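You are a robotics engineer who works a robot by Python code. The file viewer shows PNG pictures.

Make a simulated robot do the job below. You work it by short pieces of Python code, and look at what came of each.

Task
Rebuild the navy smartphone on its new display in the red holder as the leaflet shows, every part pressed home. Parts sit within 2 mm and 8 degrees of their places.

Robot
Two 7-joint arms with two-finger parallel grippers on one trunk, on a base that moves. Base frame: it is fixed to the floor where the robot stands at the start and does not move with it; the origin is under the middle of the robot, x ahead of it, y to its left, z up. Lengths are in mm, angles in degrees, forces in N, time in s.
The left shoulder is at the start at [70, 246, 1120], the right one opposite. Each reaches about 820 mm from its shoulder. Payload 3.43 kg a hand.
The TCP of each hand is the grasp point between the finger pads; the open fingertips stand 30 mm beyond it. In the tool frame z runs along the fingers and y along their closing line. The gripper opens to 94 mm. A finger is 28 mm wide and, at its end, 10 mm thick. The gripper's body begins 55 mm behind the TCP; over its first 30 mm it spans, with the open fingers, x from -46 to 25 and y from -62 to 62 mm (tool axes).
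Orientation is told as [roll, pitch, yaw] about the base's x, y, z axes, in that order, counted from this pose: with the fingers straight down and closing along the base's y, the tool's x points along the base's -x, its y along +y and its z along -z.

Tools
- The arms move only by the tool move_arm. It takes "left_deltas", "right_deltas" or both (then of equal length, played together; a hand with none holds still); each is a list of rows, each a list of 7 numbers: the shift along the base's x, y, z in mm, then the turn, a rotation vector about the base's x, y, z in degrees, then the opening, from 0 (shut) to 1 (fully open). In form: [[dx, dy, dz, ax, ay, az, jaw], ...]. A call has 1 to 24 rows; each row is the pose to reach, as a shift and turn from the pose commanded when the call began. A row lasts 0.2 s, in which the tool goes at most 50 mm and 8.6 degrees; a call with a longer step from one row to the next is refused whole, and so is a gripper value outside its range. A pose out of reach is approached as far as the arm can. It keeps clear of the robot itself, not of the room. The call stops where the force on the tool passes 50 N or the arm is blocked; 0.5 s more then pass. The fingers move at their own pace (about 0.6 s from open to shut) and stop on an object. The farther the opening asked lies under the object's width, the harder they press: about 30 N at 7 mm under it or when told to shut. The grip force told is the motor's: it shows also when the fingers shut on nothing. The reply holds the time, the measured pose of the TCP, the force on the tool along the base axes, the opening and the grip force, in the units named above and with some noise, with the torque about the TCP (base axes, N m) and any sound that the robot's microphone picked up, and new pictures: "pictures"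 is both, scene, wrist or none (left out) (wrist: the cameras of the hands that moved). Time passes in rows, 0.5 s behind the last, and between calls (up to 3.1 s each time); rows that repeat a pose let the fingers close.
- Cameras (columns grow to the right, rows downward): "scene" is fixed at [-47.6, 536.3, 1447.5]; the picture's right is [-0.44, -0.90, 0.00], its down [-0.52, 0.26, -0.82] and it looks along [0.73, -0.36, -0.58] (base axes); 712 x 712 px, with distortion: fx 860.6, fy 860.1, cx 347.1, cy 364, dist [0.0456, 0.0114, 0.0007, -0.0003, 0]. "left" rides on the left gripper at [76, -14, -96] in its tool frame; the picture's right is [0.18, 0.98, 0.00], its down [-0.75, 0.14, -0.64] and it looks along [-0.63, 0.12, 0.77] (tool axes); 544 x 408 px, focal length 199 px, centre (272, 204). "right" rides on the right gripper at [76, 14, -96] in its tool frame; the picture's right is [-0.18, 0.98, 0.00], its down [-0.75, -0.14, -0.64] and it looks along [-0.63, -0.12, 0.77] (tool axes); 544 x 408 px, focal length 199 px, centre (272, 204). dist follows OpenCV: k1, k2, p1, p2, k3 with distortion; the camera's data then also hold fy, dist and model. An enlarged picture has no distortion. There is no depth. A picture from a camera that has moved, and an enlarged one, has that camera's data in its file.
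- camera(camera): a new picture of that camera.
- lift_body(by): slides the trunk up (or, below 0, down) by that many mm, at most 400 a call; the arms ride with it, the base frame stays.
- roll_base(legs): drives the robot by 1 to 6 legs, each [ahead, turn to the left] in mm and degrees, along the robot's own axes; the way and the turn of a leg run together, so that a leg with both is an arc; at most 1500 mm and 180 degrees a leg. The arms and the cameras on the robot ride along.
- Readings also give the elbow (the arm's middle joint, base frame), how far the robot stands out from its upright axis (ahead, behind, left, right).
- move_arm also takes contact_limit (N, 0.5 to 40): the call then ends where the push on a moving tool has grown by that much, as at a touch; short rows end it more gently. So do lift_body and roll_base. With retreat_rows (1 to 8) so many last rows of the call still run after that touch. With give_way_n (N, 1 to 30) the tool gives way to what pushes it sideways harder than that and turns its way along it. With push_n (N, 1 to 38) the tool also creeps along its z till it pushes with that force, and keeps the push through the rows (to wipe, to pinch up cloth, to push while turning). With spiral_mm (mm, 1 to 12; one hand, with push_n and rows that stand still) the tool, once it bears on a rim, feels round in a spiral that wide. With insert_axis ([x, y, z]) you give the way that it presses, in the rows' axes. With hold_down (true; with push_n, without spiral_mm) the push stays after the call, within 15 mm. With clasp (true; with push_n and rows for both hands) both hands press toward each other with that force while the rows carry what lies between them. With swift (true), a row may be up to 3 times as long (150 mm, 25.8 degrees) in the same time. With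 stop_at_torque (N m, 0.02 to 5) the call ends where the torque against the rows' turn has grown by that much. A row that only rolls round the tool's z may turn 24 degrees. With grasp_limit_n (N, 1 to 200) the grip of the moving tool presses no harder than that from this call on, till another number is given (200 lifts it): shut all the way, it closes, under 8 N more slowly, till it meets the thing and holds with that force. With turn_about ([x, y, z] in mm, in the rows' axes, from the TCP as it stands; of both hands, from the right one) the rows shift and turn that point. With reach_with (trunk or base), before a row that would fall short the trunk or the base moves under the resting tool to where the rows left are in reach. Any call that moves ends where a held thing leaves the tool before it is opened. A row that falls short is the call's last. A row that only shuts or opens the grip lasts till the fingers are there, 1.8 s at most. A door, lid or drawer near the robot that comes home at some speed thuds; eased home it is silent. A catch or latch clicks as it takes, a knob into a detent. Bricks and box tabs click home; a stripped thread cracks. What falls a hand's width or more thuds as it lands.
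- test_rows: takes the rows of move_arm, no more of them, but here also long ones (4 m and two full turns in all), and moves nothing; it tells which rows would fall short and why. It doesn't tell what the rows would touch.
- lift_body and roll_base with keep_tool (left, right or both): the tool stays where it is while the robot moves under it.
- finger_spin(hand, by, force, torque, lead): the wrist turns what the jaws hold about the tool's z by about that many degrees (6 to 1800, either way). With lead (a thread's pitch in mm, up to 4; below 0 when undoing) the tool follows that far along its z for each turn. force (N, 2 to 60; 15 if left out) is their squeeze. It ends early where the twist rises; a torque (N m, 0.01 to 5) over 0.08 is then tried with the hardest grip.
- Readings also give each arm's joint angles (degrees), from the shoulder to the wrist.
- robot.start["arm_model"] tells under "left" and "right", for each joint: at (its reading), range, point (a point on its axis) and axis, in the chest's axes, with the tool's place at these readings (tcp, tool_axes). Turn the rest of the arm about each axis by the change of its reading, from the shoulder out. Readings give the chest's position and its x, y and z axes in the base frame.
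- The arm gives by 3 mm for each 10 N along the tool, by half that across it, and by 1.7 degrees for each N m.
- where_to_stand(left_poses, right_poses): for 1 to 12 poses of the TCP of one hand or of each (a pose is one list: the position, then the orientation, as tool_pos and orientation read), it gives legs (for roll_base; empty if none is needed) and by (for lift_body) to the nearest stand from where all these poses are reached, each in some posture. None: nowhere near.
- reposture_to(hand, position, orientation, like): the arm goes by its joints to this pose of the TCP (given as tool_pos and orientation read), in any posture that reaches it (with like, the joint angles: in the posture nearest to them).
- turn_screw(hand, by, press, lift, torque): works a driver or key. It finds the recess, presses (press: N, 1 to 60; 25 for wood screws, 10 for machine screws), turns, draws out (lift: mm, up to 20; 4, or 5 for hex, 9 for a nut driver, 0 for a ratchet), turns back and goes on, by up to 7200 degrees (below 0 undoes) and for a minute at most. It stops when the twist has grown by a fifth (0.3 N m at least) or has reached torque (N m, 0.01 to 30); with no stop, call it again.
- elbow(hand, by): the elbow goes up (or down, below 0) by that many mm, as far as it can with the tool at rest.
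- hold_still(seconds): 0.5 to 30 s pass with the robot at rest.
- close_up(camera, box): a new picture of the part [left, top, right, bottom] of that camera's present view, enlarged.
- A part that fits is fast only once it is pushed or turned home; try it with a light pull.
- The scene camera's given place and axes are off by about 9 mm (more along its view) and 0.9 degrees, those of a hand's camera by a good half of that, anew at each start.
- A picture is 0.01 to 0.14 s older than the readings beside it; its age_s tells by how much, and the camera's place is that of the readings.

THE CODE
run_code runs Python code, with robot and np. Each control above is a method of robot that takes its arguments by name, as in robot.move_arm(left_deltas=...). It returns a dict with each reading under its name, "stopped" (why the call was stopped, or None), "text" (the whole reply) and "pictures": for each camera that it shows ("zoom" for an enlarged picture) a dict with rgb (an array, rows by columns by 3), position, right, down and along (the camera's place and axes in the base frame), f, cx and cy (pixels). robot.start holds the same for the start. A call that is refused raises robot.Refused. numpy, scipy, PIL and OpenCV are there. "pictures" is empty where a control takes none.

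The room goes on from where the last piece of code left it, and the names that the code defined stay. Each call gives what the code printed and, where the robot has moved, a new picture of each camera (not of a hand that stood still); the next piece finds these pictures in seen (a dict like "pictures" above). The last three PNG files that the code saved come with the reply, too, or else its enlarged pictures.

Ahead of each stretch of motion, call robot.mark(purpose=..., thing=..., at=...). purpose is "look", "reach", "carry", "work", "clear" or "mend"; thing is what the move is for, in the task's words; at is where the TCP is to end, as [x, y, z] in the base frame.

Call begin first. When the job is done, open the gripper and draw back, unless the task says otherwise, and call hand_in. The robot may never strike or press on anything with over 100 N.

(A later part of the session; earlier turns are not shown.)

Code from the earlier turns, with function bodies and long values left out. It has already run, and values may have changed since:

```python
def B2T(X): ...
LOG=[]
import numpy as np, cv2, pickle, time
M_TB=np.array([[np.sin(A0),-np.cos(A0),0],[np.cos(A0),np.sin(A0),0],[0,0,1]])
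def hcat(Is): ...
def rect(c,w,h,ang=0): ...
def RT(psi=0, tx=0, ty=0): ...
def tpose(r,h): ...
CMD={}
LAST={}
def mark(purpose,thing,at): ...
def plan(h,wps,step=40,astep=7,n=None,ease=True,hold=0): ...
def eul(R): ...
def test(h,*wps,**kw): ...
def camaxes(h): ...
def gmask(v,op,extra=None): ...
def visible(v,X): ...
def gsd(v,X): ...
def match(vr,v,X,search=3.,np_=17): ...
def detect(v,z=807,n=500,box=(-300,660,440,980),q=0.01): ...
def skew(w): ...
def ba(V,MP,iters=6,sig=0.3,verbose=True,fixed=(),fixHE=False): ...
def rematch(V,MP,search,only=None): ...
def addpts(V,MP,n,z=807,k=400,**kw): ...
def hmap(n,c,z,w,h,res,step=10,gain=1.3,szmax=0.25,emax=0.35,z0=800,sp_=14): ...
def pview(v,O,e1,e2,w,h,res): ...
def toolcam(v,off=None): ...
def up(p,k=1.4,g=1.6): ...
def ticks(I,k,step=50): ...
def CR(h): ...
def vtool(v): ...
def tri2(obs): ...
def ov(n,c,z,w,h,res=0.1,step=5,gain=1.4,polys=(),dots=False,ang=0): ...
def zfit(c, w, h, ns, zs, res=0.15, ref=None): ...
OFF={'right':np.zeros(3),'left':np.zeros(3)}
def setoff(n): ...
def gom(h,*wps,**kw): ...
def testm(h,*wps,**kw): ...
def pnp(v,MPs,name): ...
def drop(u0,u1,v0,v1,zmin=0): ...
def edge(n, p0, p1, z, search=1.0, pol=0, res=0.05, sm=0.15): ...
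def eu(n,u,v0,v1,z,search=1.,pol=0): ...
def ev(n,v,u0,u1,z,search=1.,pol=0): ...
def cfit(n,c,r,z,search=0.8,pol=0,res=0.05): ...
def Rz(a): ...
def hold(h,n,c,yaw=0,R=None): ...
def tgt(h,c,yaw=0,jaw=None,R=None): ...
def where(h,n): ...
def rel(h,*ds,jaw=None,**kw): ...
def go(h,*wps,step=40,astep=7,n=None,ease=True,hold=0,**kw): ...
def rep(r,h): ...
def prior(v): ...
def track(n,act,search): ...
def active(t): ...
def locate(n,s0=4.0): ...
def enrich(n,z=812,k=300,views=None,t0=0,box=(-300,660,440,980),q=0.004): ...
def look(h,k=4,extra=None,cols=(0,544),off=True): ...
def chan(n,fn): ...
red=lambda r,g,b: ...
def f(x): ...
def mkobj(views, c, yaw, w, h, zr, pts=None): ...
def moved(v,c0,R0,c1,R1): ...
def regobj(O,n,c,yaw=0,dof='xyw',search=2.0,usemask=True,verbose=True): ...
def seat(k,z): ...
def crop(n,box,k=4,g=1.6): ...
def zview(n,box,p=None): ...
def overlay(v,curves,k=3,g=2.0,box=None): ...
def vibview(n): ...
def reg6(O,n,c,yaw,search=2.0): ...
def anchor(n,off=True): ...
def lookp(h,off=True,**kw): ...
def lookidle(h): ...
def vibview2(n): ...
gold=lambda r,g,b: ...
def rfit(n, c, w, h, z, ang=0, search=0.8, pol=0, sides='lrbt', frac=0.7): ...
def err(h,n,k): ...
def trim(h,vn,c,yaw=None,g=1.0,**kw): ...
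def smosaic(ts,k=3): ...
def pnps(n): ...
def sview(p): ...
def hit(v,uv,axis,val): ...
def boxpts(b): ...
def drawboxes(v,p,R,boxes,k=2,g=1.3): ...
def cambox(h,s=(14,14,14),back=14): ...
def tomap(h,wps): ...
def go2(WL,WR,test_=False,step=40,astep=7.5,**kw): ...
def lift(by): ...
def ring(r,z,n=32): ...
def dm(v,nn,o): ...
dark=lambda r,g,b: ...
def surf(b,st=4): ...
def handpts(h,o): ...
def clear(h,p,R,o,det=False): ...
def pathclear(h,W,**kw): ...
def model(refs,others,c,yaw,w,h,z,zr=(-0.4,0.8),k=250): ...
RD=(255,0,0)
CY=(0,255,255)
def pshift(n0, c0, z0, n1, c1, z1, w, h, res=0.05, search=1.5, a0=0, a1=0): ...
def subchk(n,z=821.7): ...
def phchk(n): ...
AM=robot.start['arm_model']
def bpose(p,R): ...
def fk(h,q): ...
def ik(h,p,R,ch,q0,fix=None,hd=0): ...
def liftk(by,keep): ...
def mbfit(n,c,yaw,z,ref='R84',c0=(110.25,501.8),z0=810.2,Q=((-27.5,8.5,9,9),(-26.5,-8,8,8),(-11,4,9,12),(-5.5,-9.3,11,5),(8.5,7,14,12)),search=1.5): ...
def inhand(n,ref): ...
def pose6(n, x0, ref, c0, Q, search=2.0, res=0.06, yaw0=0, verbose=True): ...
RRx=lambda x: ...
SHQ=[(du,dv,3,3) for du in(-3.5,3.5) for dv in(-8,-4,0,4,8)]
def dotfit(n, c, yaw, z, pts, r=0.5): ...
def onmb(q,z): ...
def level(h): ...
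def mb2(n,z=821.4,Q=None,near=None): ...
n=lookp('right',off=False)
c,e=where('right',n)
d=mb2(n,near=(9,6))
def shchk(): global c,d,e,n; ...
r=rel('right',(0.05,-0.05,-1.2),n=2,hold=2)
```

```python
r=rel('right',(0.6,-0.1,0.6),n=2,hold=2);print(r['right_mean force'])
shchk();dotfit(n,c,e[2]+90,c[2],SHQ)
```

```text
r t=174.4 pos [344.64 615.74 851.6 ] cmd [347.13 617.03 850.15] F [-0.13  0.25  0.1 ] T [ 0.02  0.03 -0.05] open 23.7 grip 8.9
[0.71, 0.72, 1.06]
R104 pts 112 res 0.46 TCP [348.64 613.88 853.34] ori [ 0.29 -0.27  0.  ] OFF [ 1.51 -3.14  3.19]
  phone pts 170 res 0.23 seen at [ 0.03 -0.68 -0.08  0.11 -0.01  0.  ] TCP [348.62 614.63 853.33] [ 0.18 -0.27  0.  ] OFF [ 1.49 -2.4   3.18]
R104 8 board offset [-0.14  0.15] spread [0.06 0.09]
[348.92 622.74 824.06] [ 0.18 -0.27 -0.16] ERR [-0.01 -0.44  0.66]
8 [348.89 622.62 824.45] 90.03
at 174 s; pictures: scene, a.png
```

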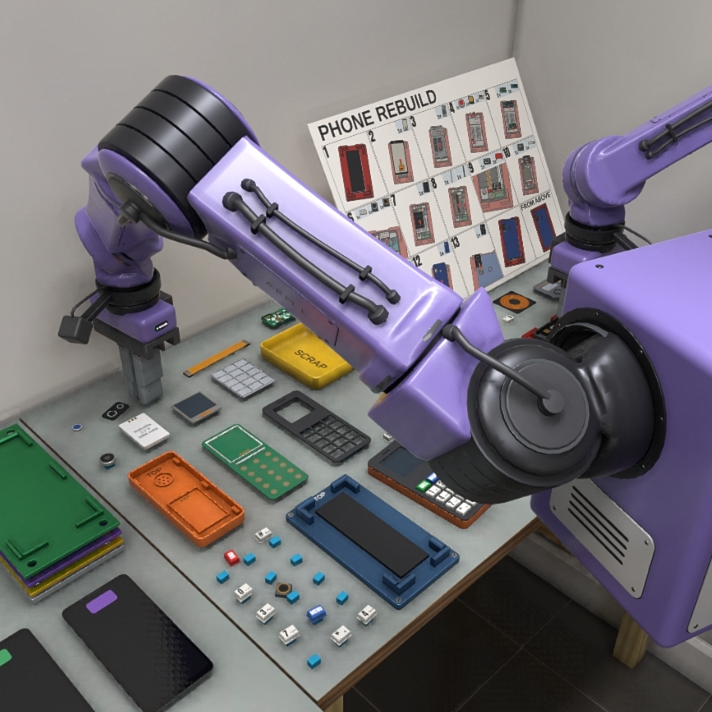

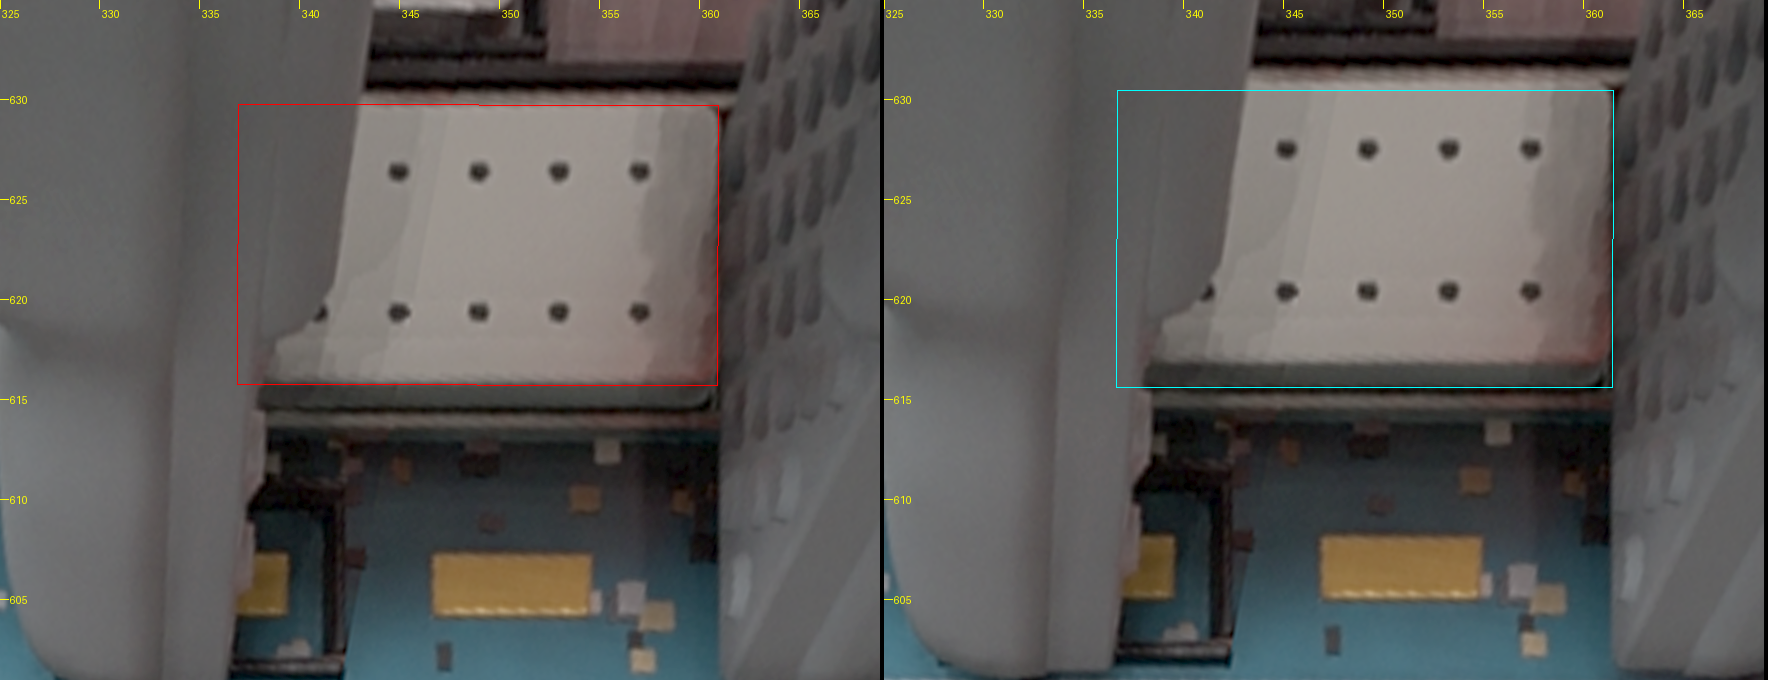

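```python
setoff(n)
r=go('right',(CMD['right']['p'],None,27.5),n=2,ease=False)
n=lookp('right',off=False);dotfit(n,(348.9,622.8),90,824,SHQ)
ov(n,(347,620),822.5,44,30,0.04,5,1.6,polys=[(rect(onmb((8.95,6.6),0)[:2],24.8,14.85,-0.1),CY)]).save('a.png')
```

```text
r t=175.2 pos [344.55 615.77 851.5 ] cmd [347.13 617.03 850.15] F [-0.76  0.25 -0.5 ] T [ 0.03  0.04 -0.01] open 27.6 grip 0.0
R105 pts 111 res 0.49 TCP [348.49 613.9  853.34] ori [ 0.29 -0.27  0.01] OFF [ 1.36 -3.12  3.18]
  phone pts 170 res 0.25 seen at [ 0.5  -0.58 -0.1   0.13 -0.02 -0.17] TCP [347.85 614.58 853.33] [ 0.16 -0.25  0.18] OFF [ 0.73 -2.45  3.17]
code150:9: RuntimeWarning: Mean of empty slice.
  A=np.array(A,float);B=np.array(B);a=A-A.mean(0);b=B-B.mean(0)
numpy/_core/_methods.py:144: RuntimeWarning: invalid value encountered in scalar divide
  ret = ret.dtype.type(ret / rcount)
Traceback (most recent call last):
  File "code158", line 3, in <module>
    n=lookp('right',off=False);dotfit(n,(348.9,622.8),90,824,SHQ)
                               ~~~~~~^^^^^^^^^^^^^^^^^^^^^^^^^^^^
  File "code150", line 10, in dotfit
    yaw=np.degrees(np.arctan2((a[:,0]*b[:,1]-a[:,1]*b[:,0]).sum(),(a*b).sum()));sc=np.sqrt((b*b).sum()/(a*a).sum())
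                               ~^^^^^
IndexError: too many indices for array: array is 1-dimensional, but 2 were indexed
at 175 s; pictures: scene, right, 1746_zoom.png, 1747_zoom.png, 1748_zoom.png
```

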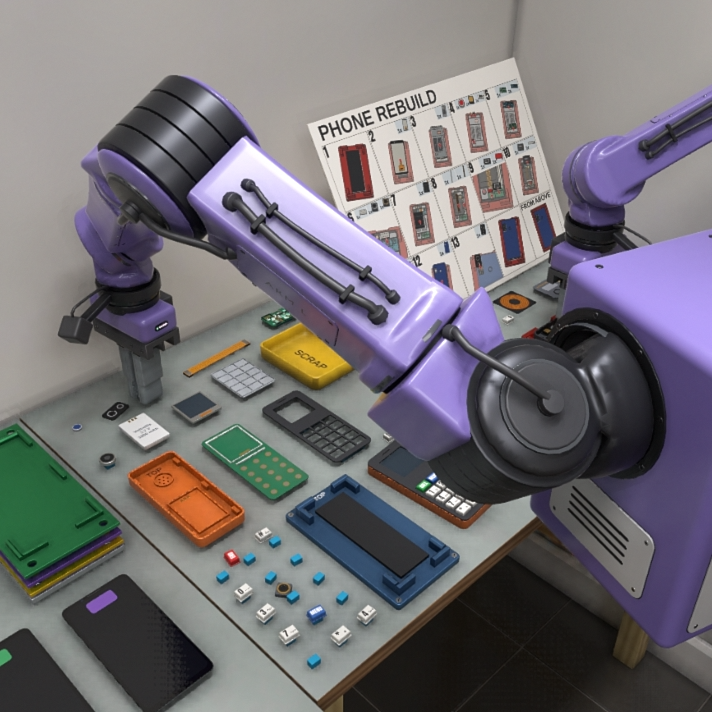

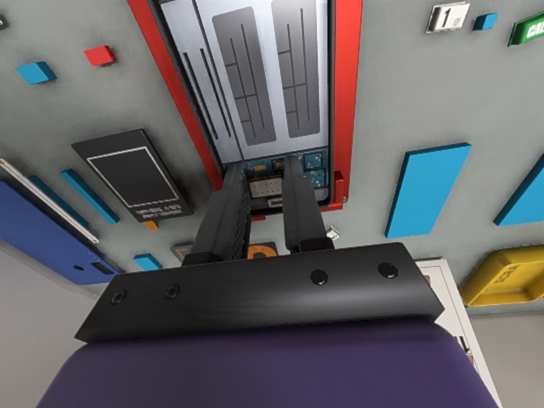

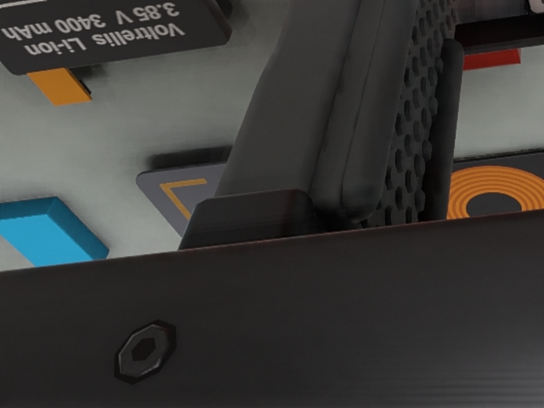

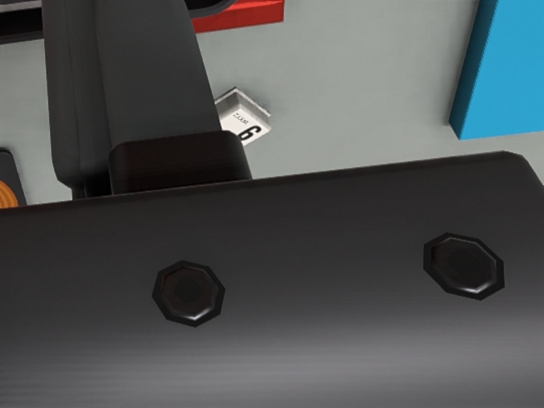

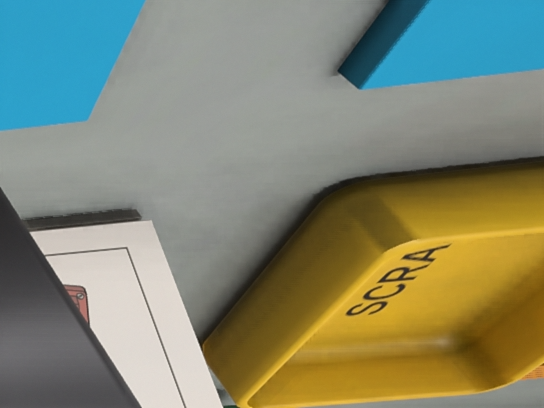

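```python
hcat([ov(n,(347,620),824.0,36,26,0.04,2,1.6,polys=[(rect((348.92,623.18),24,14,-0.1),RD)]),ov(n,(347,620),822.5,36,26,0.04,2,1.6,polys=[(rect((348.92,623.05),24.8,14.85,-0.1),CY)])]).save('a.png')
```

```text
at 175 s; pictures: a.png
```

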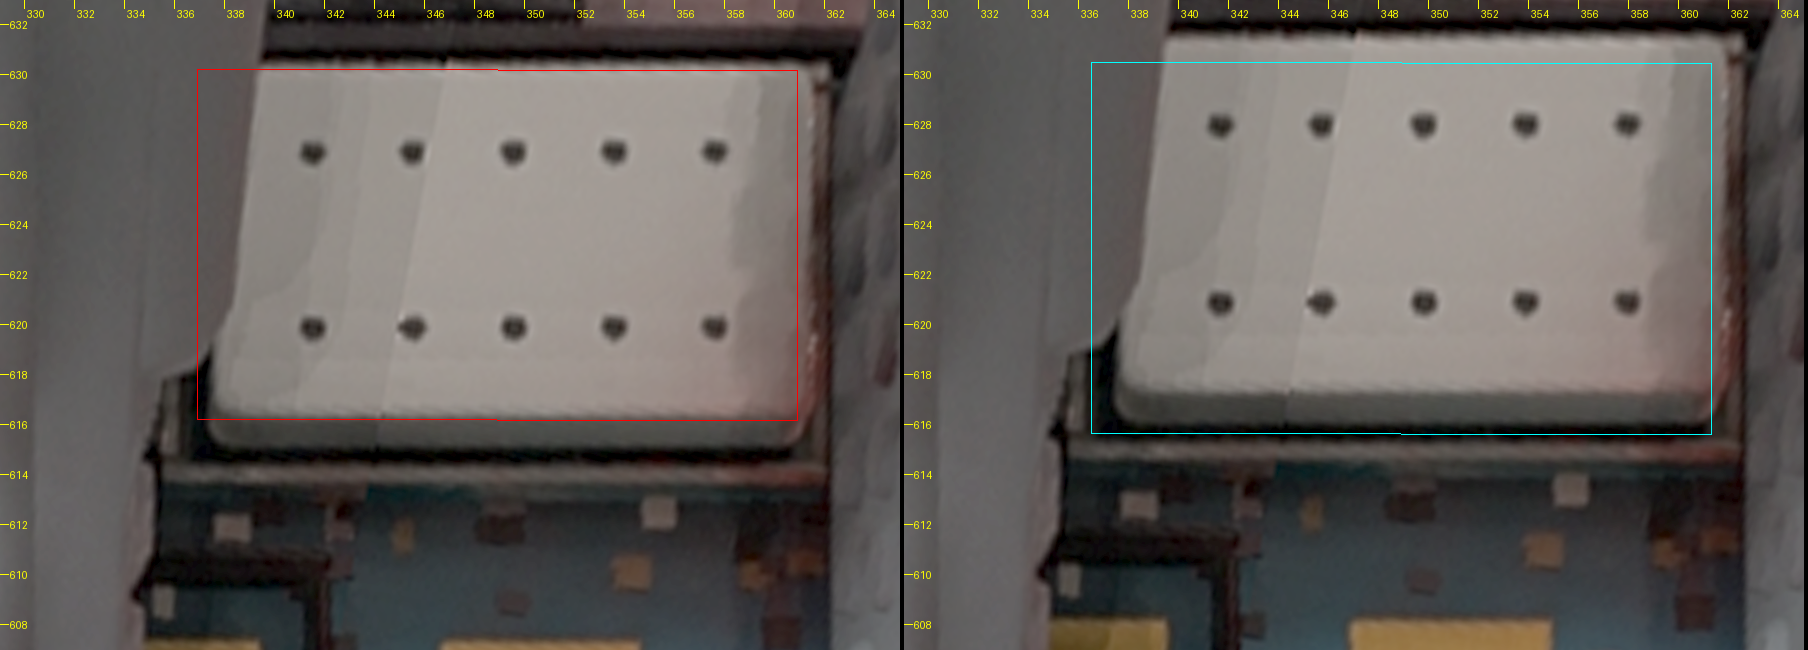

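```python
mark('work','shield can',(349,620.5,853.9))
OFF['right']=np.array([1.2,-2.4,2.9])
r=gom('right',((348.2,615.5,858.3),RT(0),26),((349,620,859),RT(0),0),((349,620.5,855.7),RT(0),0),step=4,n=5,hold=1)
r=rel('right',(0,0,-7.0),n=6,ease=False,hold=2)
n=lookp('right',off=False)
ov(n,(347,615),822.5,44,36,0.05,5,1.6).save('a.png')
```

```text
r t=177.6 pos [346.62 621.51 853.2 ] cmd [347.8 622.9 852.8] F [-0.66 -0.42  0.8 ] T [-0.01 -0.01  0.01] open 0.1 grip 23.1
r t=179.3 pos [346.97 621.6  851.2 ] cmd [347.8 622.9 845.8] F [ 1.94 -1.79 14.8 ] T [ 0.01 -0.08  0.04] open 0.1 grip 23.4
    ['heard: snap']
R106 pts 96 res 0.36 TCP [349.48 619.96 853.84] ori [ 0.16 -0.14 -0.  ] OFF [ 1.68 -2.94  8.04]
  phone pts 159 res 0.24 seen at [ 0.47 -0.54 -0.18  0.12  0.02 -0.15] TCP [348.87 620.6  853.9 ] [ 0.04 -0.16  0.15] OFF [ 1.07 -2.3   8.1 ]
at 179 s; pictures: scene, right, a.png
```

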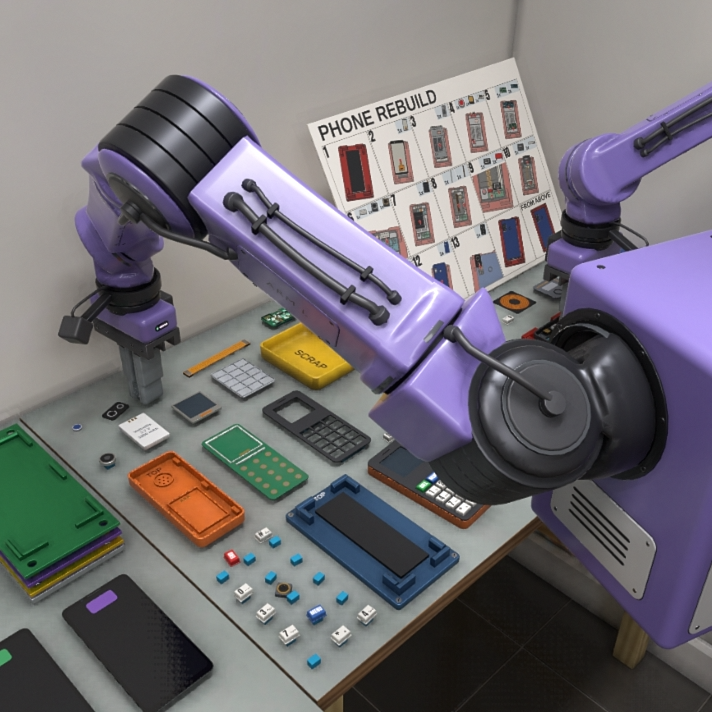

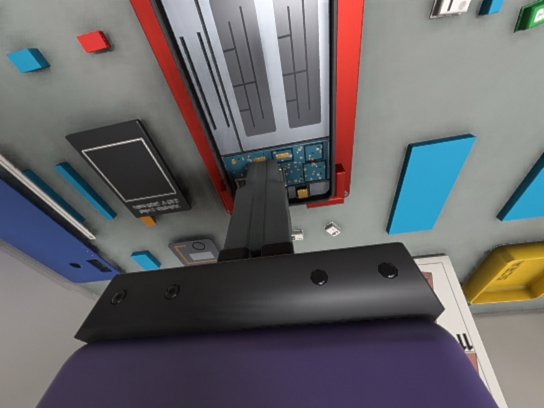

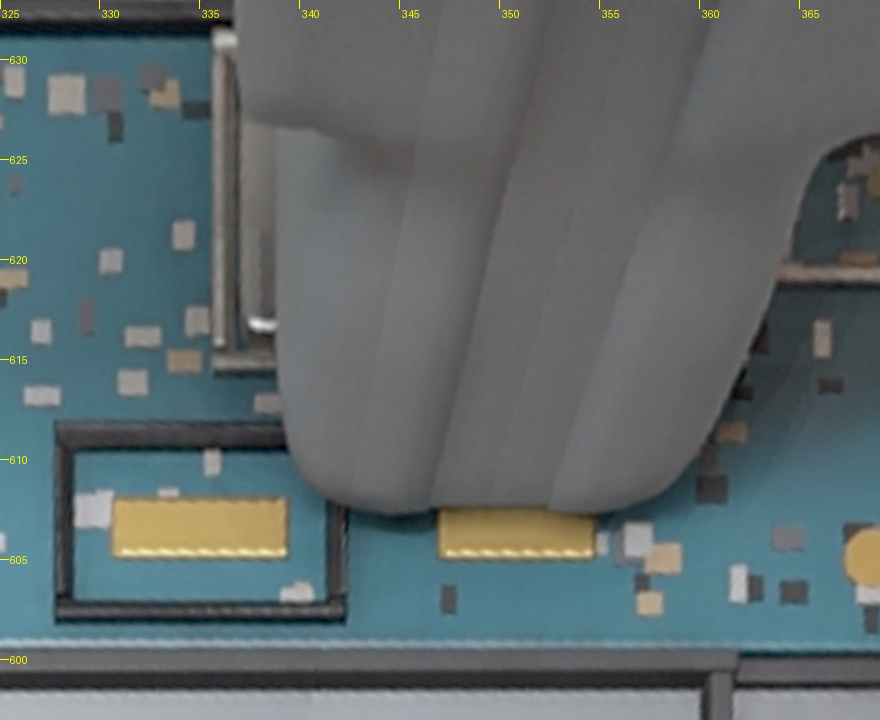

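```python
MB=np.array([340.04,616.5,821.45,0,0,-0.05])
QS=(-25.95,-8.0);QG=(-25.9,7.05)
OFF['right']=np.array([1.8,-2.8,2.9])
p,R,_=tgt('left',onmb(QS,834),0);print(p,eul(R))
WL=[((-116,896,878),RT(-83),0),((100,740,905),RT(-87),0),((295,620,888),R,0),(p,R,0)]
WR=[((349.5,620,866),RT(0),0),((385,616,884),RT(15),20),((450,610,890),RT(70),70),((456,609,880),RT(90),90)]
print(pathclear('left',WL));print(pathclear('right',WR));go2(WL,WR,True)
hcat([ov(a,(453,612),813.7,80,110,0.12,10,1.6) for a in('R106','R89','R51')]).save('a.png')
```

```text
[319.44 608.29 861.18] [  0.     0.   -90.06]
[28.7, 36.3, 49.3, 67.2, 89.1, 99.0, 99.0, 99.0, 99.0, 99.0, 90.8, 99.0, 99.0, 99.0, 99.0, 99.0, 99.0]
[99.0, 99.0, 99.0, 99.0, 99.0, 99.0, 99.0, 99.0, 99.0, 99.0, 99.0, 99.0, 99.0, 99.0, 99.0, 99.0]
17 every row is in reach
at 179 s; pictures: scene
```

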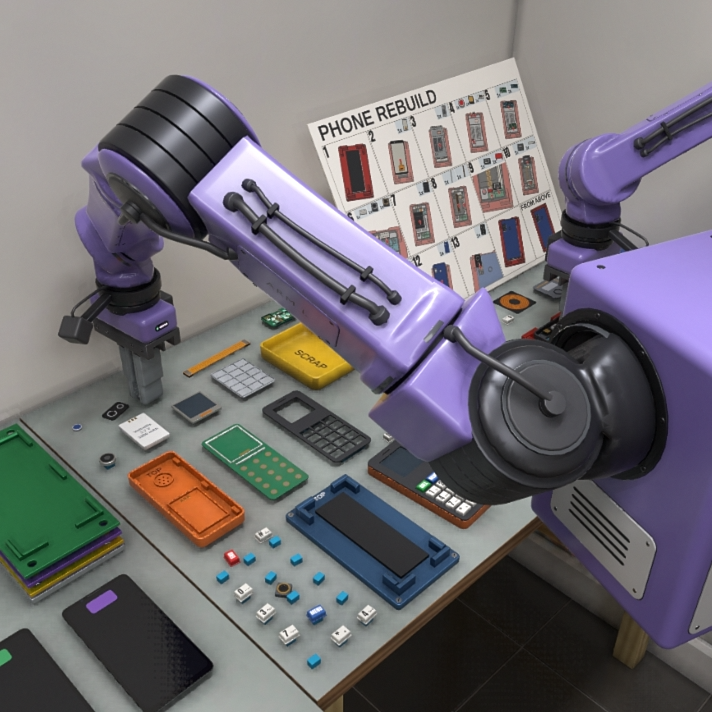

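```python
WR=[((349.5,620,866),RT(0),0),((390,616,884),RT(15),20),((458,610,890),RT(70),70),((468,609,882),RT(90),90)]
mark('carry','small silver camera',(319.4,608.3,853.5))
r=go2(WL,WR)
a=look('right');n=lookp('left');c,e=where('left',n);d=mb2(n,near=QS);print(c,e,c-onmb(QS,826.4)-d)
hcat([ov(a,(453,612),813.7,80,110,0.14,10,1.6),ov(n,(320,612),c[2],44,44,0.07,5,1.6,polys=[(rect(c[:2],10,10,e[2]),RD)]),ov(n,(320,612),821.45,44,44,0.07,5,1.6,polys=[(rect(onmb(QS,0)[:2],10.75,10.75),CY)])]).save('a.png')
```

```text
l t=184.1 pos [314.33 609.5  858.7 ] cmd [316.56 611.22 856.58] F [-0.25 -0.44 -0.3 ] T [-0.01  0.03  0.02] open 9.3 grip 18.4
    ['the right forearm leant on something, up to 35 N', 'hardest press of base, trunk or arm so far: 35 N']
r t=184.1 pos [458.71 611.16 882.2 ] cmd [466.2 611.8 879.1] F [0.25 0.13 0.5 ] T [0.03 0.01 0.  ] open 90.4 grip 0.2
    ['the right forearm leant on something, up to 35 N', 'hardest press of base, trunk or arm so far: 35 N']
R107 pts 117 res 0.25 TCP [461.43 609.38 884.4 ] ori [-0.84 -0.52 89.98] OFF [-4.77 -2.42  5.3 ]
L11 pts 48 res 0.20 TCP [317.56 606.84 861.93] ori [  0.35   0.07 -89.69] OFF [ 1.   -4.38  5.35]
  phone pts 168 res 0.21 seen at [ 0.47 -0.52  0.06  0.01 -0.05 -0.16] TCP [317.   607.31 861.88] [  0.3    0.06 -89.53] OFF [ 0.45 -3.91  5.3 ]
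L11 1 board offset [0.11 0.04] spread [0. 0.]
   near [[14.0, -4.5, 0.11, 0.04]]
[311.79 607.52 834.68] [ 0.06 -0.3   0.53] [-2.4  -1.05  8.28]
at 184 s; hardest press of base, trunk or arm so far: 35 N; pictures: scene, right, left, a.png
```

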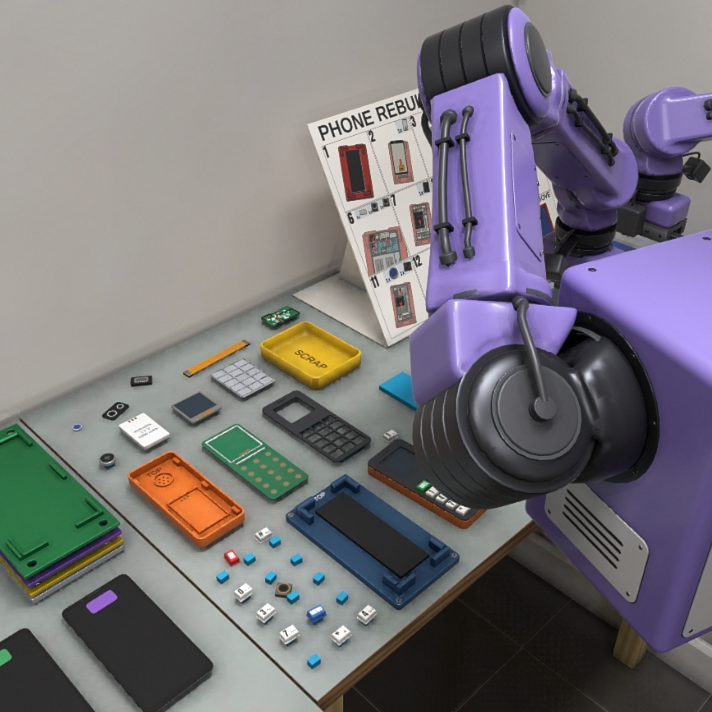

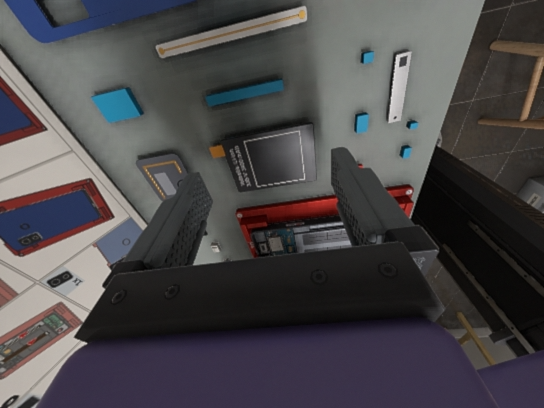

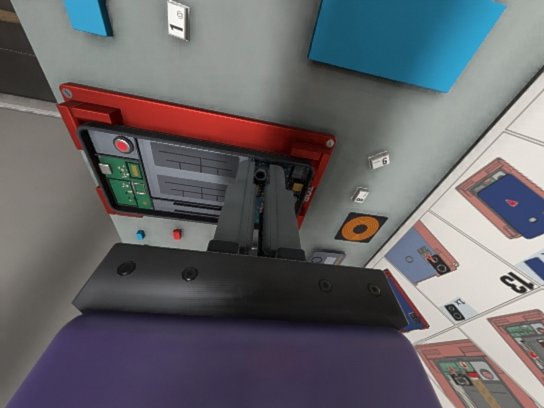

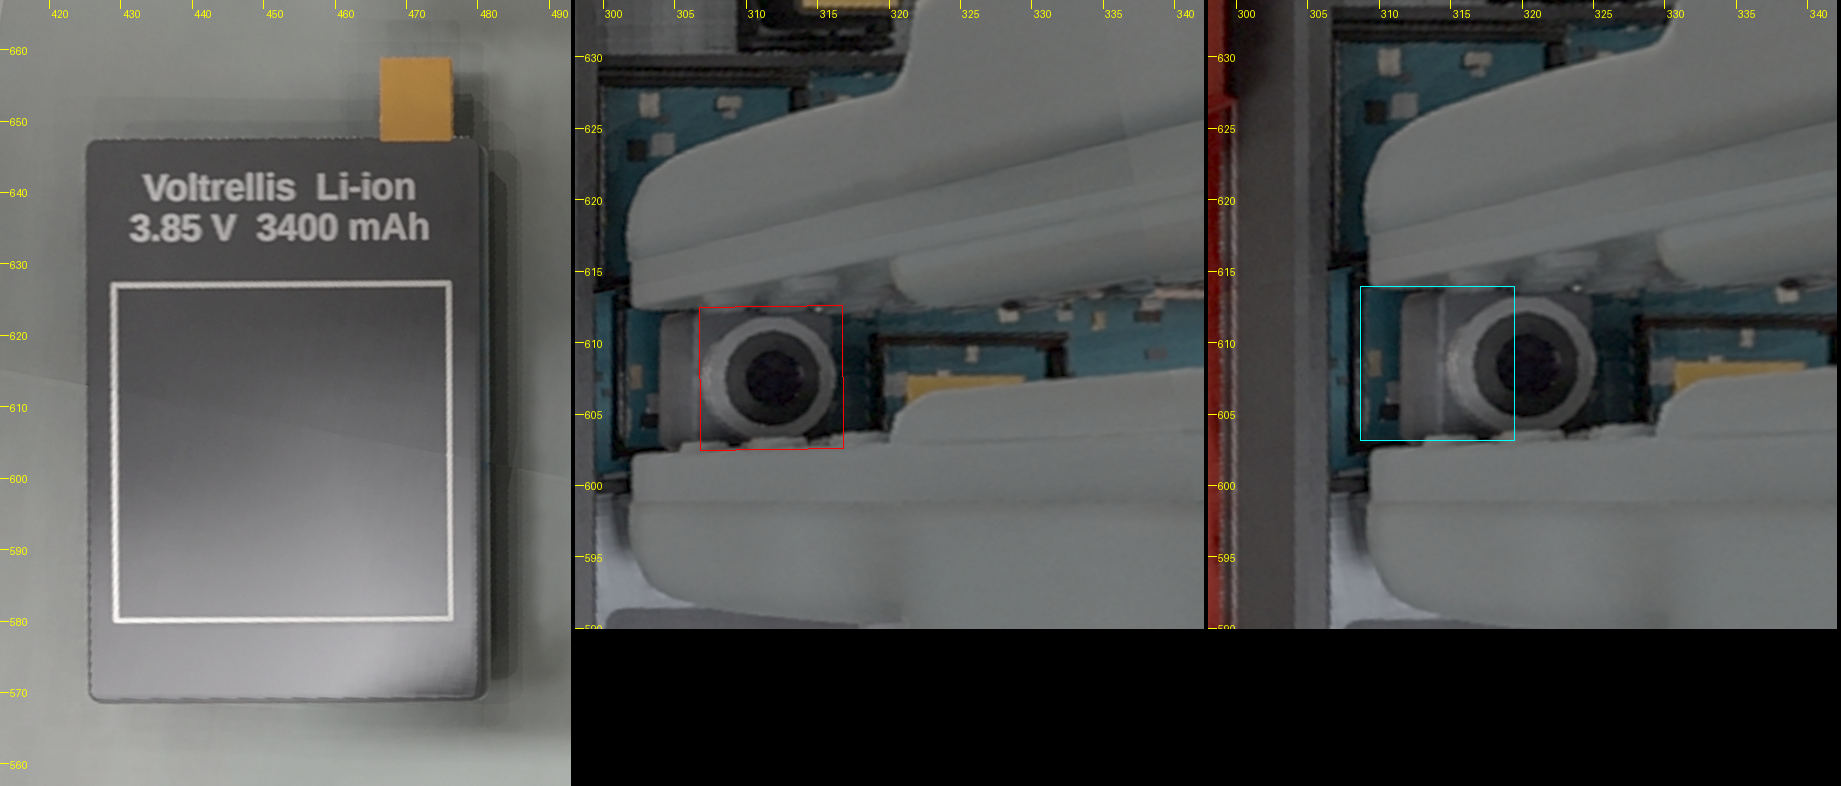

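```python
r=LOG[-1];print(r['text'])
print('elbow map',M_TB@r['right_elbow'])
ch=np.array(r['chest position']);q=np.array(r['right_joint angles'])
print((fk('right',q)[2]+ch)@M_TB.T)
for x in LOG:
    if 'right_elbow' in x:
        E=M_TB@x['right_elbow']
        if E[0]>560: print(x['time_s'],E.round(0),tpose(x,'right')[0].round(0),x['right_orientation'][2]-18,x['right_joint angles'])
```

```text
time_s: 184.1
left_tool_pos: [676.8, -110.6, 858.7]
left_orientation: [0.0, -0.5, -71.8]
left_contact_force: [-0.5, 0.1, -0.3]
left_ft_torque: [0.03, 0.02, 0.02]
left_opening: 9.3
left_grip_force: 18.4
left_joint angles: [130.7, -18.4, 48.0, 84.3, -15.2, -62.6, 10.9]
left_elbow: [545.2, 132.4, 1224.8]
right_tool_pos: [723.0, -247.4, 882.2]
right_orientation: [-0.5, 0.5, 108.0]
right_contact_force: [0.2, -0.2, 0.5]
right_ft_torque: [0.02, -0.03, 0.0]
right_opening: 90.4
right_grip_force: 0.2
right_joint angles: [124.1, 57.7, 51.3, 113.9, -51.5, -89.0, -33.1]
right_elbow: [484.5, -476.2, 1149.0]
left joints allow a turn about the tool's z of: [220.0, 0.0]
right joints allow a turn about the tool's z of: [290.0, -150.0]
the right forearm leant on something, up to 35 N
trunk travel left (down, up): [-647.0, 193.0]
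robot x, y, heading: [260.1, 0.0, 0.1]
stands out: [524.0, 272.0, 322.0, 549.0]
chest position: [257.2, 8.2, 1066.6]
chest axes: [[1.0, 0.0022, 0.0015], [-0.0022, 1.0, -0.0076], [-0.0015, 0.0076, 1.0]]
hardest press of base, trunk or arm so far: 35 N
elbow map [ 602.61  313.63 1149.  ]
[[ 261.71  258.9  1066.7 ]
 [ 327.53  237.51 1066.7 ]
 [ 409.16  251.35 1092.76]
 [ 596.28  312.83 1149.04]
 [ 567.86  418.09 1127.95]
 [ 456.32  607.52 1069.67]
 [ 456.52  608.07 1014.67]]
39.5 [ 575.  372. 1218.] [319. 509. 862.] 89.9 [121.9, 44.7, 45.4, 138.8, -71.1, -69.5, -3.3]
40.5 [ 570.  375. 1220.] [318. 511. 852.] 89.9 [120.2, 43.4, 44.9, 137.7, -73.0, -68.3, -2.9]
41.0 [ 575.  378. 1216.] [319. 511. 850.] 89.9 [120.2, 43.5, 44.7, 138.0, -73.5, -68.2, -2.6]
42.2 [ 570.  379. 1218.] [319. 511. 850.] 90.0 [120.3, 43.3, 44.6, 137.9, -73.5, -68.1, -2.6]
44.0 [ 570.  379. 1218.] [316. 510. 850.] 90.0 [120.3, 43.2, 44.6, 138.0, -73.5, -68.0, -2.5]
45.1 [ 573.  377. 1213.] [316. 510. 850.] 89.8 [120.3, 43.1, 44.6, 138.0, -73.7, -67.9, -2.4]
45.8 [ 574.  378. 1217.] [316. 510. 850.] 89.8 [120.4, 43.2, 44.5, 138.0, -73.5, -67.9, -2.5]
46.5 [ 577.  380. 1217.] [318. 510. 852.] 89.8 [120.6, 43.2, 44.6, 138.1, -73.3, -68.0, -2.6]
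47.0 [ 575.  377. 1217.] [318. 509. 852.] 89.8 [120.7, 43.6, 44.4, 138.1, -73.3, -68.0, -2.9]
47.7 [ 573.  379. 1218.] [318. 510. 851.] 89.8 [120.6, 43.2, 44.6, 138.0, -73.2, -67.9, -2.7]
48.7 [ 573.  378. 1216.] [318. 510. 850.] 89.8 [120.4, 43.0, 44.5, 137.9, -73.6, -67.8, -2.5]
49.2 [ 573.  377. 1218.] [318. 510. 851.] 89.9 [120.5, 43.0, 44.5, 137.9, -73.4, -67.8, -2.6]
49.5 [ 573.  377. 1218.] [318. 510. 851.] 89.9 [120.5, 43.0, 44.5, 137.9, -73.4, -67.8, -2.6]
50.1 [ 573.  376. 1220.] [318. 510. 854.] 89.9 [121.1, 43.3, 44.5, 138.2, -72.7, -68.1, -2.8]
50.9 [ 573.  379. 1221.] [317. 509. 853.] 89.9 [121.1, 43.2, 44.5, 138.1, -72.6, -68.1, -2.9]
51.8 [ 572.  376. 1220.] [318. 510. 851.] 89.9 [120.7, 43.0, 44.3, 137.9, -73.3, -67.7, -2.8]
52.7 [ 572.  376. 1220.] [318. 510. 851.] 89.9 [120.6, 43.0, 44.2, 137.9, -73.5, -67.6, -2.8]
53.8 [ 572.  376. 1220.] [318. 510. 851.] 90.0 [120.6, 42.9, 44.2, 137.8, -73.7, -67.4, -2.8]
157.4 [ 575.  265. 1224.] [598. 540. 845.] -93.2 [157.4, 49.1, -2.4, 112.0, -43.1, -61.4, 111.1]
158.6 [ 584.  271. 1216.] [598. 542. 831.] -93.2 [154.2, 50.8, -1.1, 111.0, -45.1, -60.4, 111.2]
160.8 [ 581.  272. 1219.] [598. 542. 829.] -93.2 [153.9, 50.6, -0.9, 110.8, -44.9, -60.3, 111.2]
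163.0 [ 581.  272. 1219.] [598. 542. 829.] -93.2 [153.8, 50.6, -0.9, 110.8, -44.9, -60.3, 111.2]
164.7 [ 581.  272. 1219.] [598. 542. 829.] -93.2 [153.9, 50.6, -0.9, 110.8, -44.9, -60.3, 111.2]
165.5 [ 581.  272. 1220.] [600. 542. 834.] -93.2 [154.5, 50.4, -1.0, 110.9, -44.3, -60.7, 111.1]
184.1 [ 603.  314. 1149.] [459. 611. 882.] 90.0 [124.1, 57.7, 51.3, 113.9, -51.5, -89.0, -33.1]
at 184 s; hardest press of base, trunk or arm so far: 35 N; pictures: none, as the robot has not moved
```

```python
for j2 in(57,50,40,30,20):
    qq,e=ik('right',tpose(r,'right')[0],RT(90),np.array([260.5,0,1068]),q,(1,j2));print(qq.round(0),((fk('right',qq)[2][3]+[260.5,0,1068])@M_TB.T).round(0))
mark('mend','right elbow off the wall',tpose(r,'right')[0])
r=robot.elbow(hand='right',by=90);LOG.append(r);LAST['right']=LAST['left']=r
rep(r,'right');rep(r,'left');print(M_TB@r['right_elbow'],r['right_joint angles'],r['left_joint angles'],r['chest position'],r['chest axes'])
```

```text
[123.  57.  53. 114. -51. -90. -32.] [ 604.  318. 1149.]
[135.  50.  38. 114. -47. -79. -39.] [ 585.  324. 1192.]
[143.  40.  26. 114. -40. -68. -48.] [ 553.  334. 1237.]
[148.  30.  17. 114. -31. -59. -58.] [ 516.  346. 1270.]
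[151.  20.  11. 114. -20. -52. -69.] [ 474.  359. 1294.]
r t=184.9 pos [458.74 610.94 881.9 ] cmd [466.2 611.8 879.1] F [ 0.76 -0.56 -0.3 ] T [-0.01  0.    0.  ] open 90.4 grip 0.1
    ['right hand out of reach, approached as far as the arm can: row 1', 'the right forearm leant on something, up to 45 N', 'hardest press of base, trunk or arm so far: 44 N', 'stops so far: 1', 'stopped (right hand): the arm was blocked (forearm on something outside); the commanded pose is now the measured one']
l t=184.9 pos [314.72 608.11 857.2 ] cmd [316.56 611.22 856.58] F [0.28 0.86 0.5 ] T [-0.   -0.01  0.01] open 9.3 grip 18.0
    ['right hand out of reach, approached as far as the arm can: row 1', 'the right forearm leant on something, up to 45 N', 'hardest press of base, trunk or arm so far: 44 N', 'stops so far: 1', 'stopped (right hand): the arm was blocked (forearm on something outside); the commanded pose is now the measured one']
[ 602.61  313.63 1149.  ] [124.1, 57.7, 51.2, 113.9, -51.4, -89.0, -33.1] [130.6, -18.4, 47.9, 84.3, -15.3, -62.4, 10.9] [257.3, 8.2, 1066.4] [[1.0, 0.0023, 0.0014], [-0.0023, 1.0, -0.0076], [-0.0014, 0.0076, 1.0]]
at 185 s; hardest press of base, trunk or arm so far: 44 N; pictures: scene
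```

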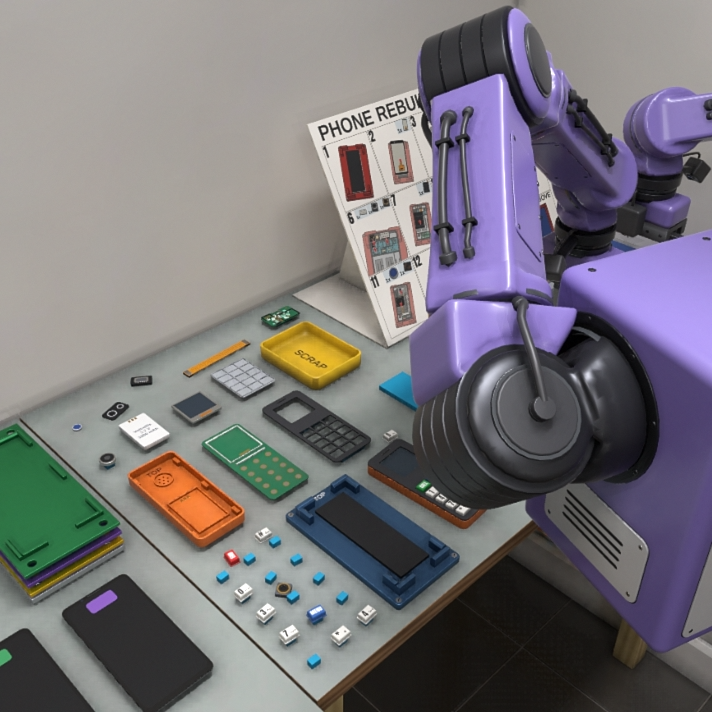

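```python
r=robot.roll_base(legs=[[-17,1.3]],keep_tool='left');LOG.append(r);LAST['right']=LAST['left']=r
rep(r,'right');rep(r,'left');print(M_TB@r['right_elbow'],r['right_joint angles'],r['left_joint angles'],r['chest position'],r['chest axes'],r['robot x, y, heading'])
```

```text
r t=185.9 pos [457.26 610.9  880.5 ] cmd [466.2 611.8 879.1] F [-0.12 -0.38  0.5 ] T [ 0.02 -0.05  0.  ] open 90.4 grip 0.1
    ['the right forearm leant on something, up to 47 N', 'hardest press of base, trunk or arm so far: 47 N', 'stops so far: 1', 'cut short: leg 1']
l t=185.9 pos [314.87 608.9  858.  ] cmd [316.56 611.22 856.58] F [ 0.22  0.03 -0.4 ] T [ 0.01 -0.01  0.  ] open 9.3 grip 18.3
    ['the right forearm leant on something, up to 47 N', 'hardest press of base, trunk or arm so far: 47 N', 'stops so far: 1', 'cut short: leg 1']
[ 603.13  316.2  1149.5 ] [124.1, 57.5, 51.2, 113.8, -51.4, -88.9, -33.1] [130.3, -18.7, 47.8, 83.4, -15.0, -63.0, 10.8] [256.3, 6.4, 1067.0] [[1.0, 0.0057, 0.0016], [-0.0057, 1.0, -0.0064], [-0.0017, 0.0064, 1.0]] [255.9, 0.7, 0.6]
at 186 s; hardest press of base, trunk or arm so far: 47 N; pictures: scene
```

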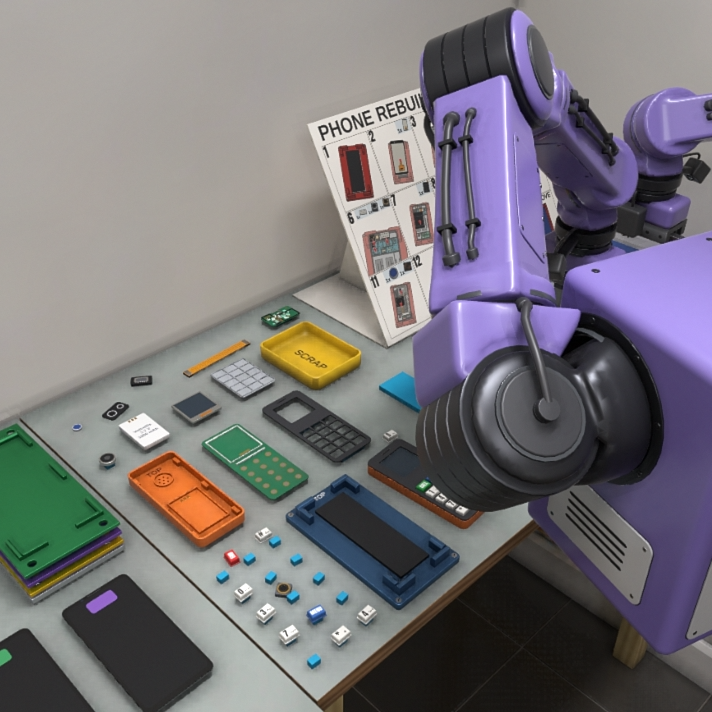

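```python
print(r['text'])
ql=np.array(r['left_joint angles'])
for bx,hd in((260,0.1),(256,0.6),(230,3.1),(230,2),(230,0.6),(230,-3)):
    for j2 in(-18,-10,0,10):
        qq,e=ik('left',(317,611,850),RT(-90),np.array([bx,0,1068]),ql,(1,j2),hd);print(bx,hd,qq.round(0),round(e,1),((Rz(hd)@fk('left',qq)[2][3]+[bx,0,1068])@M_TB.T).round(0))
print(AM['left']['range'])
```

```text
time_s: 185.9
left_tool_pos: [676.4, -111.3, 858.0]
left_orientation: [0.1, -0.4, -71.5]
left_contact_force: [0.1, -0.2, -0.4]
left_ft_torque: [-0.01, -0.01, 0.0]
left_opening: 9.3
left_grip_force: 18.3
left_joint angles: [130.3, -18.7, 47.8, 83.4, -15.0, -63.0, 10.8]
left_elbow: [542.1, 134.5, 1225.1]
right_tool_pos: [722.3, -246.1, 880.5]
right_orientation: [-0.4, 0.6, 108.2]
right_contact_force: [-0.4, 0.0, 0.5]
right_ft_torque: [-0.04, -0.03, 0.0]
right_opening: 90.4
right_grip_force: 0.1
right_joint angles: [124.1, 57.5, 51.2, 113.8, -51.4, -88.9, -33.1]
right_elbow: [487.1, -475.9, 1149.5]
the right forearm leant on something, up to 47 N
trunk travel left (down, up): [-647.0, 193.0]
robot x, y, heading: [255.9, 0.7, 0.6]
stands out: [524.0, 272.0, 321.0, 550.0]
chest position: [256.3, 6.4, 1067.0]
chest axes: [[1.0, 0.0057, 0.0016], [-0.0057, 1.0, -0.0064], [-0.0017, 0.0064, 1.0]]
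hardest press of base, trunk or arm so far: 47 N
stops so far: 1
cut short: leg 1
260 0.1 [130. -18.  47.  85. -16. -61.  10.] 0.0 [  40.  565. 1224.]
260 0.1 [119. -10.  58.  85. -33. -71.  23.] 0.0 [  17.  608. 1190.]
260 0.1 [  87.   -0.   88.   85.  -59. -106.   46.] 0.0 [ -15.  656. 1054.]
260 0.1 [  85.    4.   90.   90.  -62. -104.   46.] 10.8 [ -37.  663. 1044.]
256 0.6 [128. -18.  48.  83. -17. -63.  11.] 0.0 [  37.  564. 1219.]
256 0.6 [117. -10.  59.  83. -34. -73.  24.] 0.0 [  13.  606. 1183.]
256 0.6 [  85.   -0.   90.   84.  -60. -108.   46.] 0.9 [ -18.  649. 1045.]
256 0.6 [  85.    4.   90.   89.  -63. -103.   45.] 11.7 [ -40.  658. 1044.]
230 3.1 [120. -18.  52.  74. -23. -71.  12.] 0.0 [  21.  554. 1187.]
230 3.1 [106. -10.  67.  74. -42. -85.  26.] 0.0 [  -4.  593. 1136.]
230 3.1 [  86.   -3.   90.   78.  -61. -105.   39.] 6.3 [ -32.  615. 1046.]
230 3.1 [  85.    2.   90.   84.  -64. -101.   38.] 16.9 [ -53.  624. 1045.]
230 2 [122. -18.  50.  75. -20. -69.  11.] 0.0 [  26.  551. 1196.]
230 2 [110. -10.  63.  75. -38. -81.  24.] 0.0 [   1.  591. 1151.]
230 2 [  86.   -2.   90.   78.  -61. -106.   40.] 4.5 [ -28.  619. 1046.]
230 2 [  86.    2.   90.   84.  -63. -101.   39.] 15.1 [ -50.  627. 1046.]
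230 0.6 [125. -18.  47.  77. -17. -66.   9.] 0.0 [  31.  548. 1205.]
230 0.6 [114. -10.  59.  77. -35. -76.  22.] 0.0 [   7.  587. 1168.]
230 0.6 [  86.   -1.   90.   79.  -60. -107.   41.] 2.3 [ -23.  623. 1047.]
230 0.6 [  86.    3.   90.   84.  -63. -102.   40.] 12.9 [ -45.  632. 1046.]
230 -3 [130. -18.  41.  82. -10. -61.   4.] 0.0 [  46.  539. 1225.]
230 -3 [122. -10.  51.  82. -26. -68.  16.] 0.0 [  23.  579. 1200.]
230 -3 [104.  -0.  70.  82. -47. -87.  33.] 0.0 [  -6.  627. 1129.]
230 -3 [  86.    6.   90.   86.  -61. -105.   44.] 7.2 [ -32.  644. 1047.]
[[-66.0, 170.0], [-23.0, 147.0], [-147.0, 147.0], [2.0, 144.0], [-164.0, 164.0], [-164.0, 164.0], [-172.0, 172.0]]
at 186 s; hardest press of base, trunk or arm so far: 47 N; pictures: none, as the robot has not moved
```

```python
r=robot.move_arm(left_deltas=[[-2,6,14,0,0,0,0]]);LOG.append(r);rep(r,'left');print(r['stopped'])
if r['left_tool_pos'][2]>866:
    r=robot.roll_base(legs=[[-24,2.0]]);LOG.append(r);LAST['right']=LAST['left']=r
    rep(r,'right');rep(r,'left');print(M_TB@r['right_elbow'],r['right_joint angles'],r['left_joint angles'],r['chest position'],r['chest axes'],r['robot x, y, heading'])
```

```text
l t=186.6 pos [310.01 607.85 871.8 ] cmd [316.56 611.22 856.58] F [-0.79  0.47  0.7 ] T [0.01 0.02 0.01] open 9.3 grip 18.5
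    ['the right forearm leant on something, up to 44 N', 'hardest press of base, trunk or arm so far: 47 N', 'stops so far: 1']
None
r t=188.8 pos [442.95 600.51 878.2 ] cmd [466.2 611.8 879.1] F [-0.28 -0.22 -0.2 ] T [0.01 0.02 0.  ] open 90.4 grip 0.1
    ['the right forearm leant on something, up to 35 N', 'hardest press of base, trunk or arm so far: 47 N', 'stops so far: 1']
l t=188.8 pos [294.71 594.42 871.6 ] cmd [316.56 611.22 856.58] F [0.03 0.73 0.1 ] T [-0.04 -0.03 -0.01] open 9.3 grip 17.9
    ['the right forearm leant on something, up to 35 N', 'hardest press of base, trunk or arm so far: 47 N', 'stops so far: 1']
[ 595.78  310.07 1149.1 ] [124.2, 57.6, 51.2, 113.8, -51.3, -89.0, -33.1] [126.9, -12.6, 53.9, 85.3, -23.3, -68.3, 17.9] [233.5, -0.3, 1065.7] [[0.9992, 0.0404, -0.0008], [-0.0404, 0.9992, 0.0003], [0.0008, -0.0003, 1.0]] [233.9, -2.4, 2.3]
at 189 s; hardest press of base, trunk or arm so far: 47 N; pictures: scene, right, left
```

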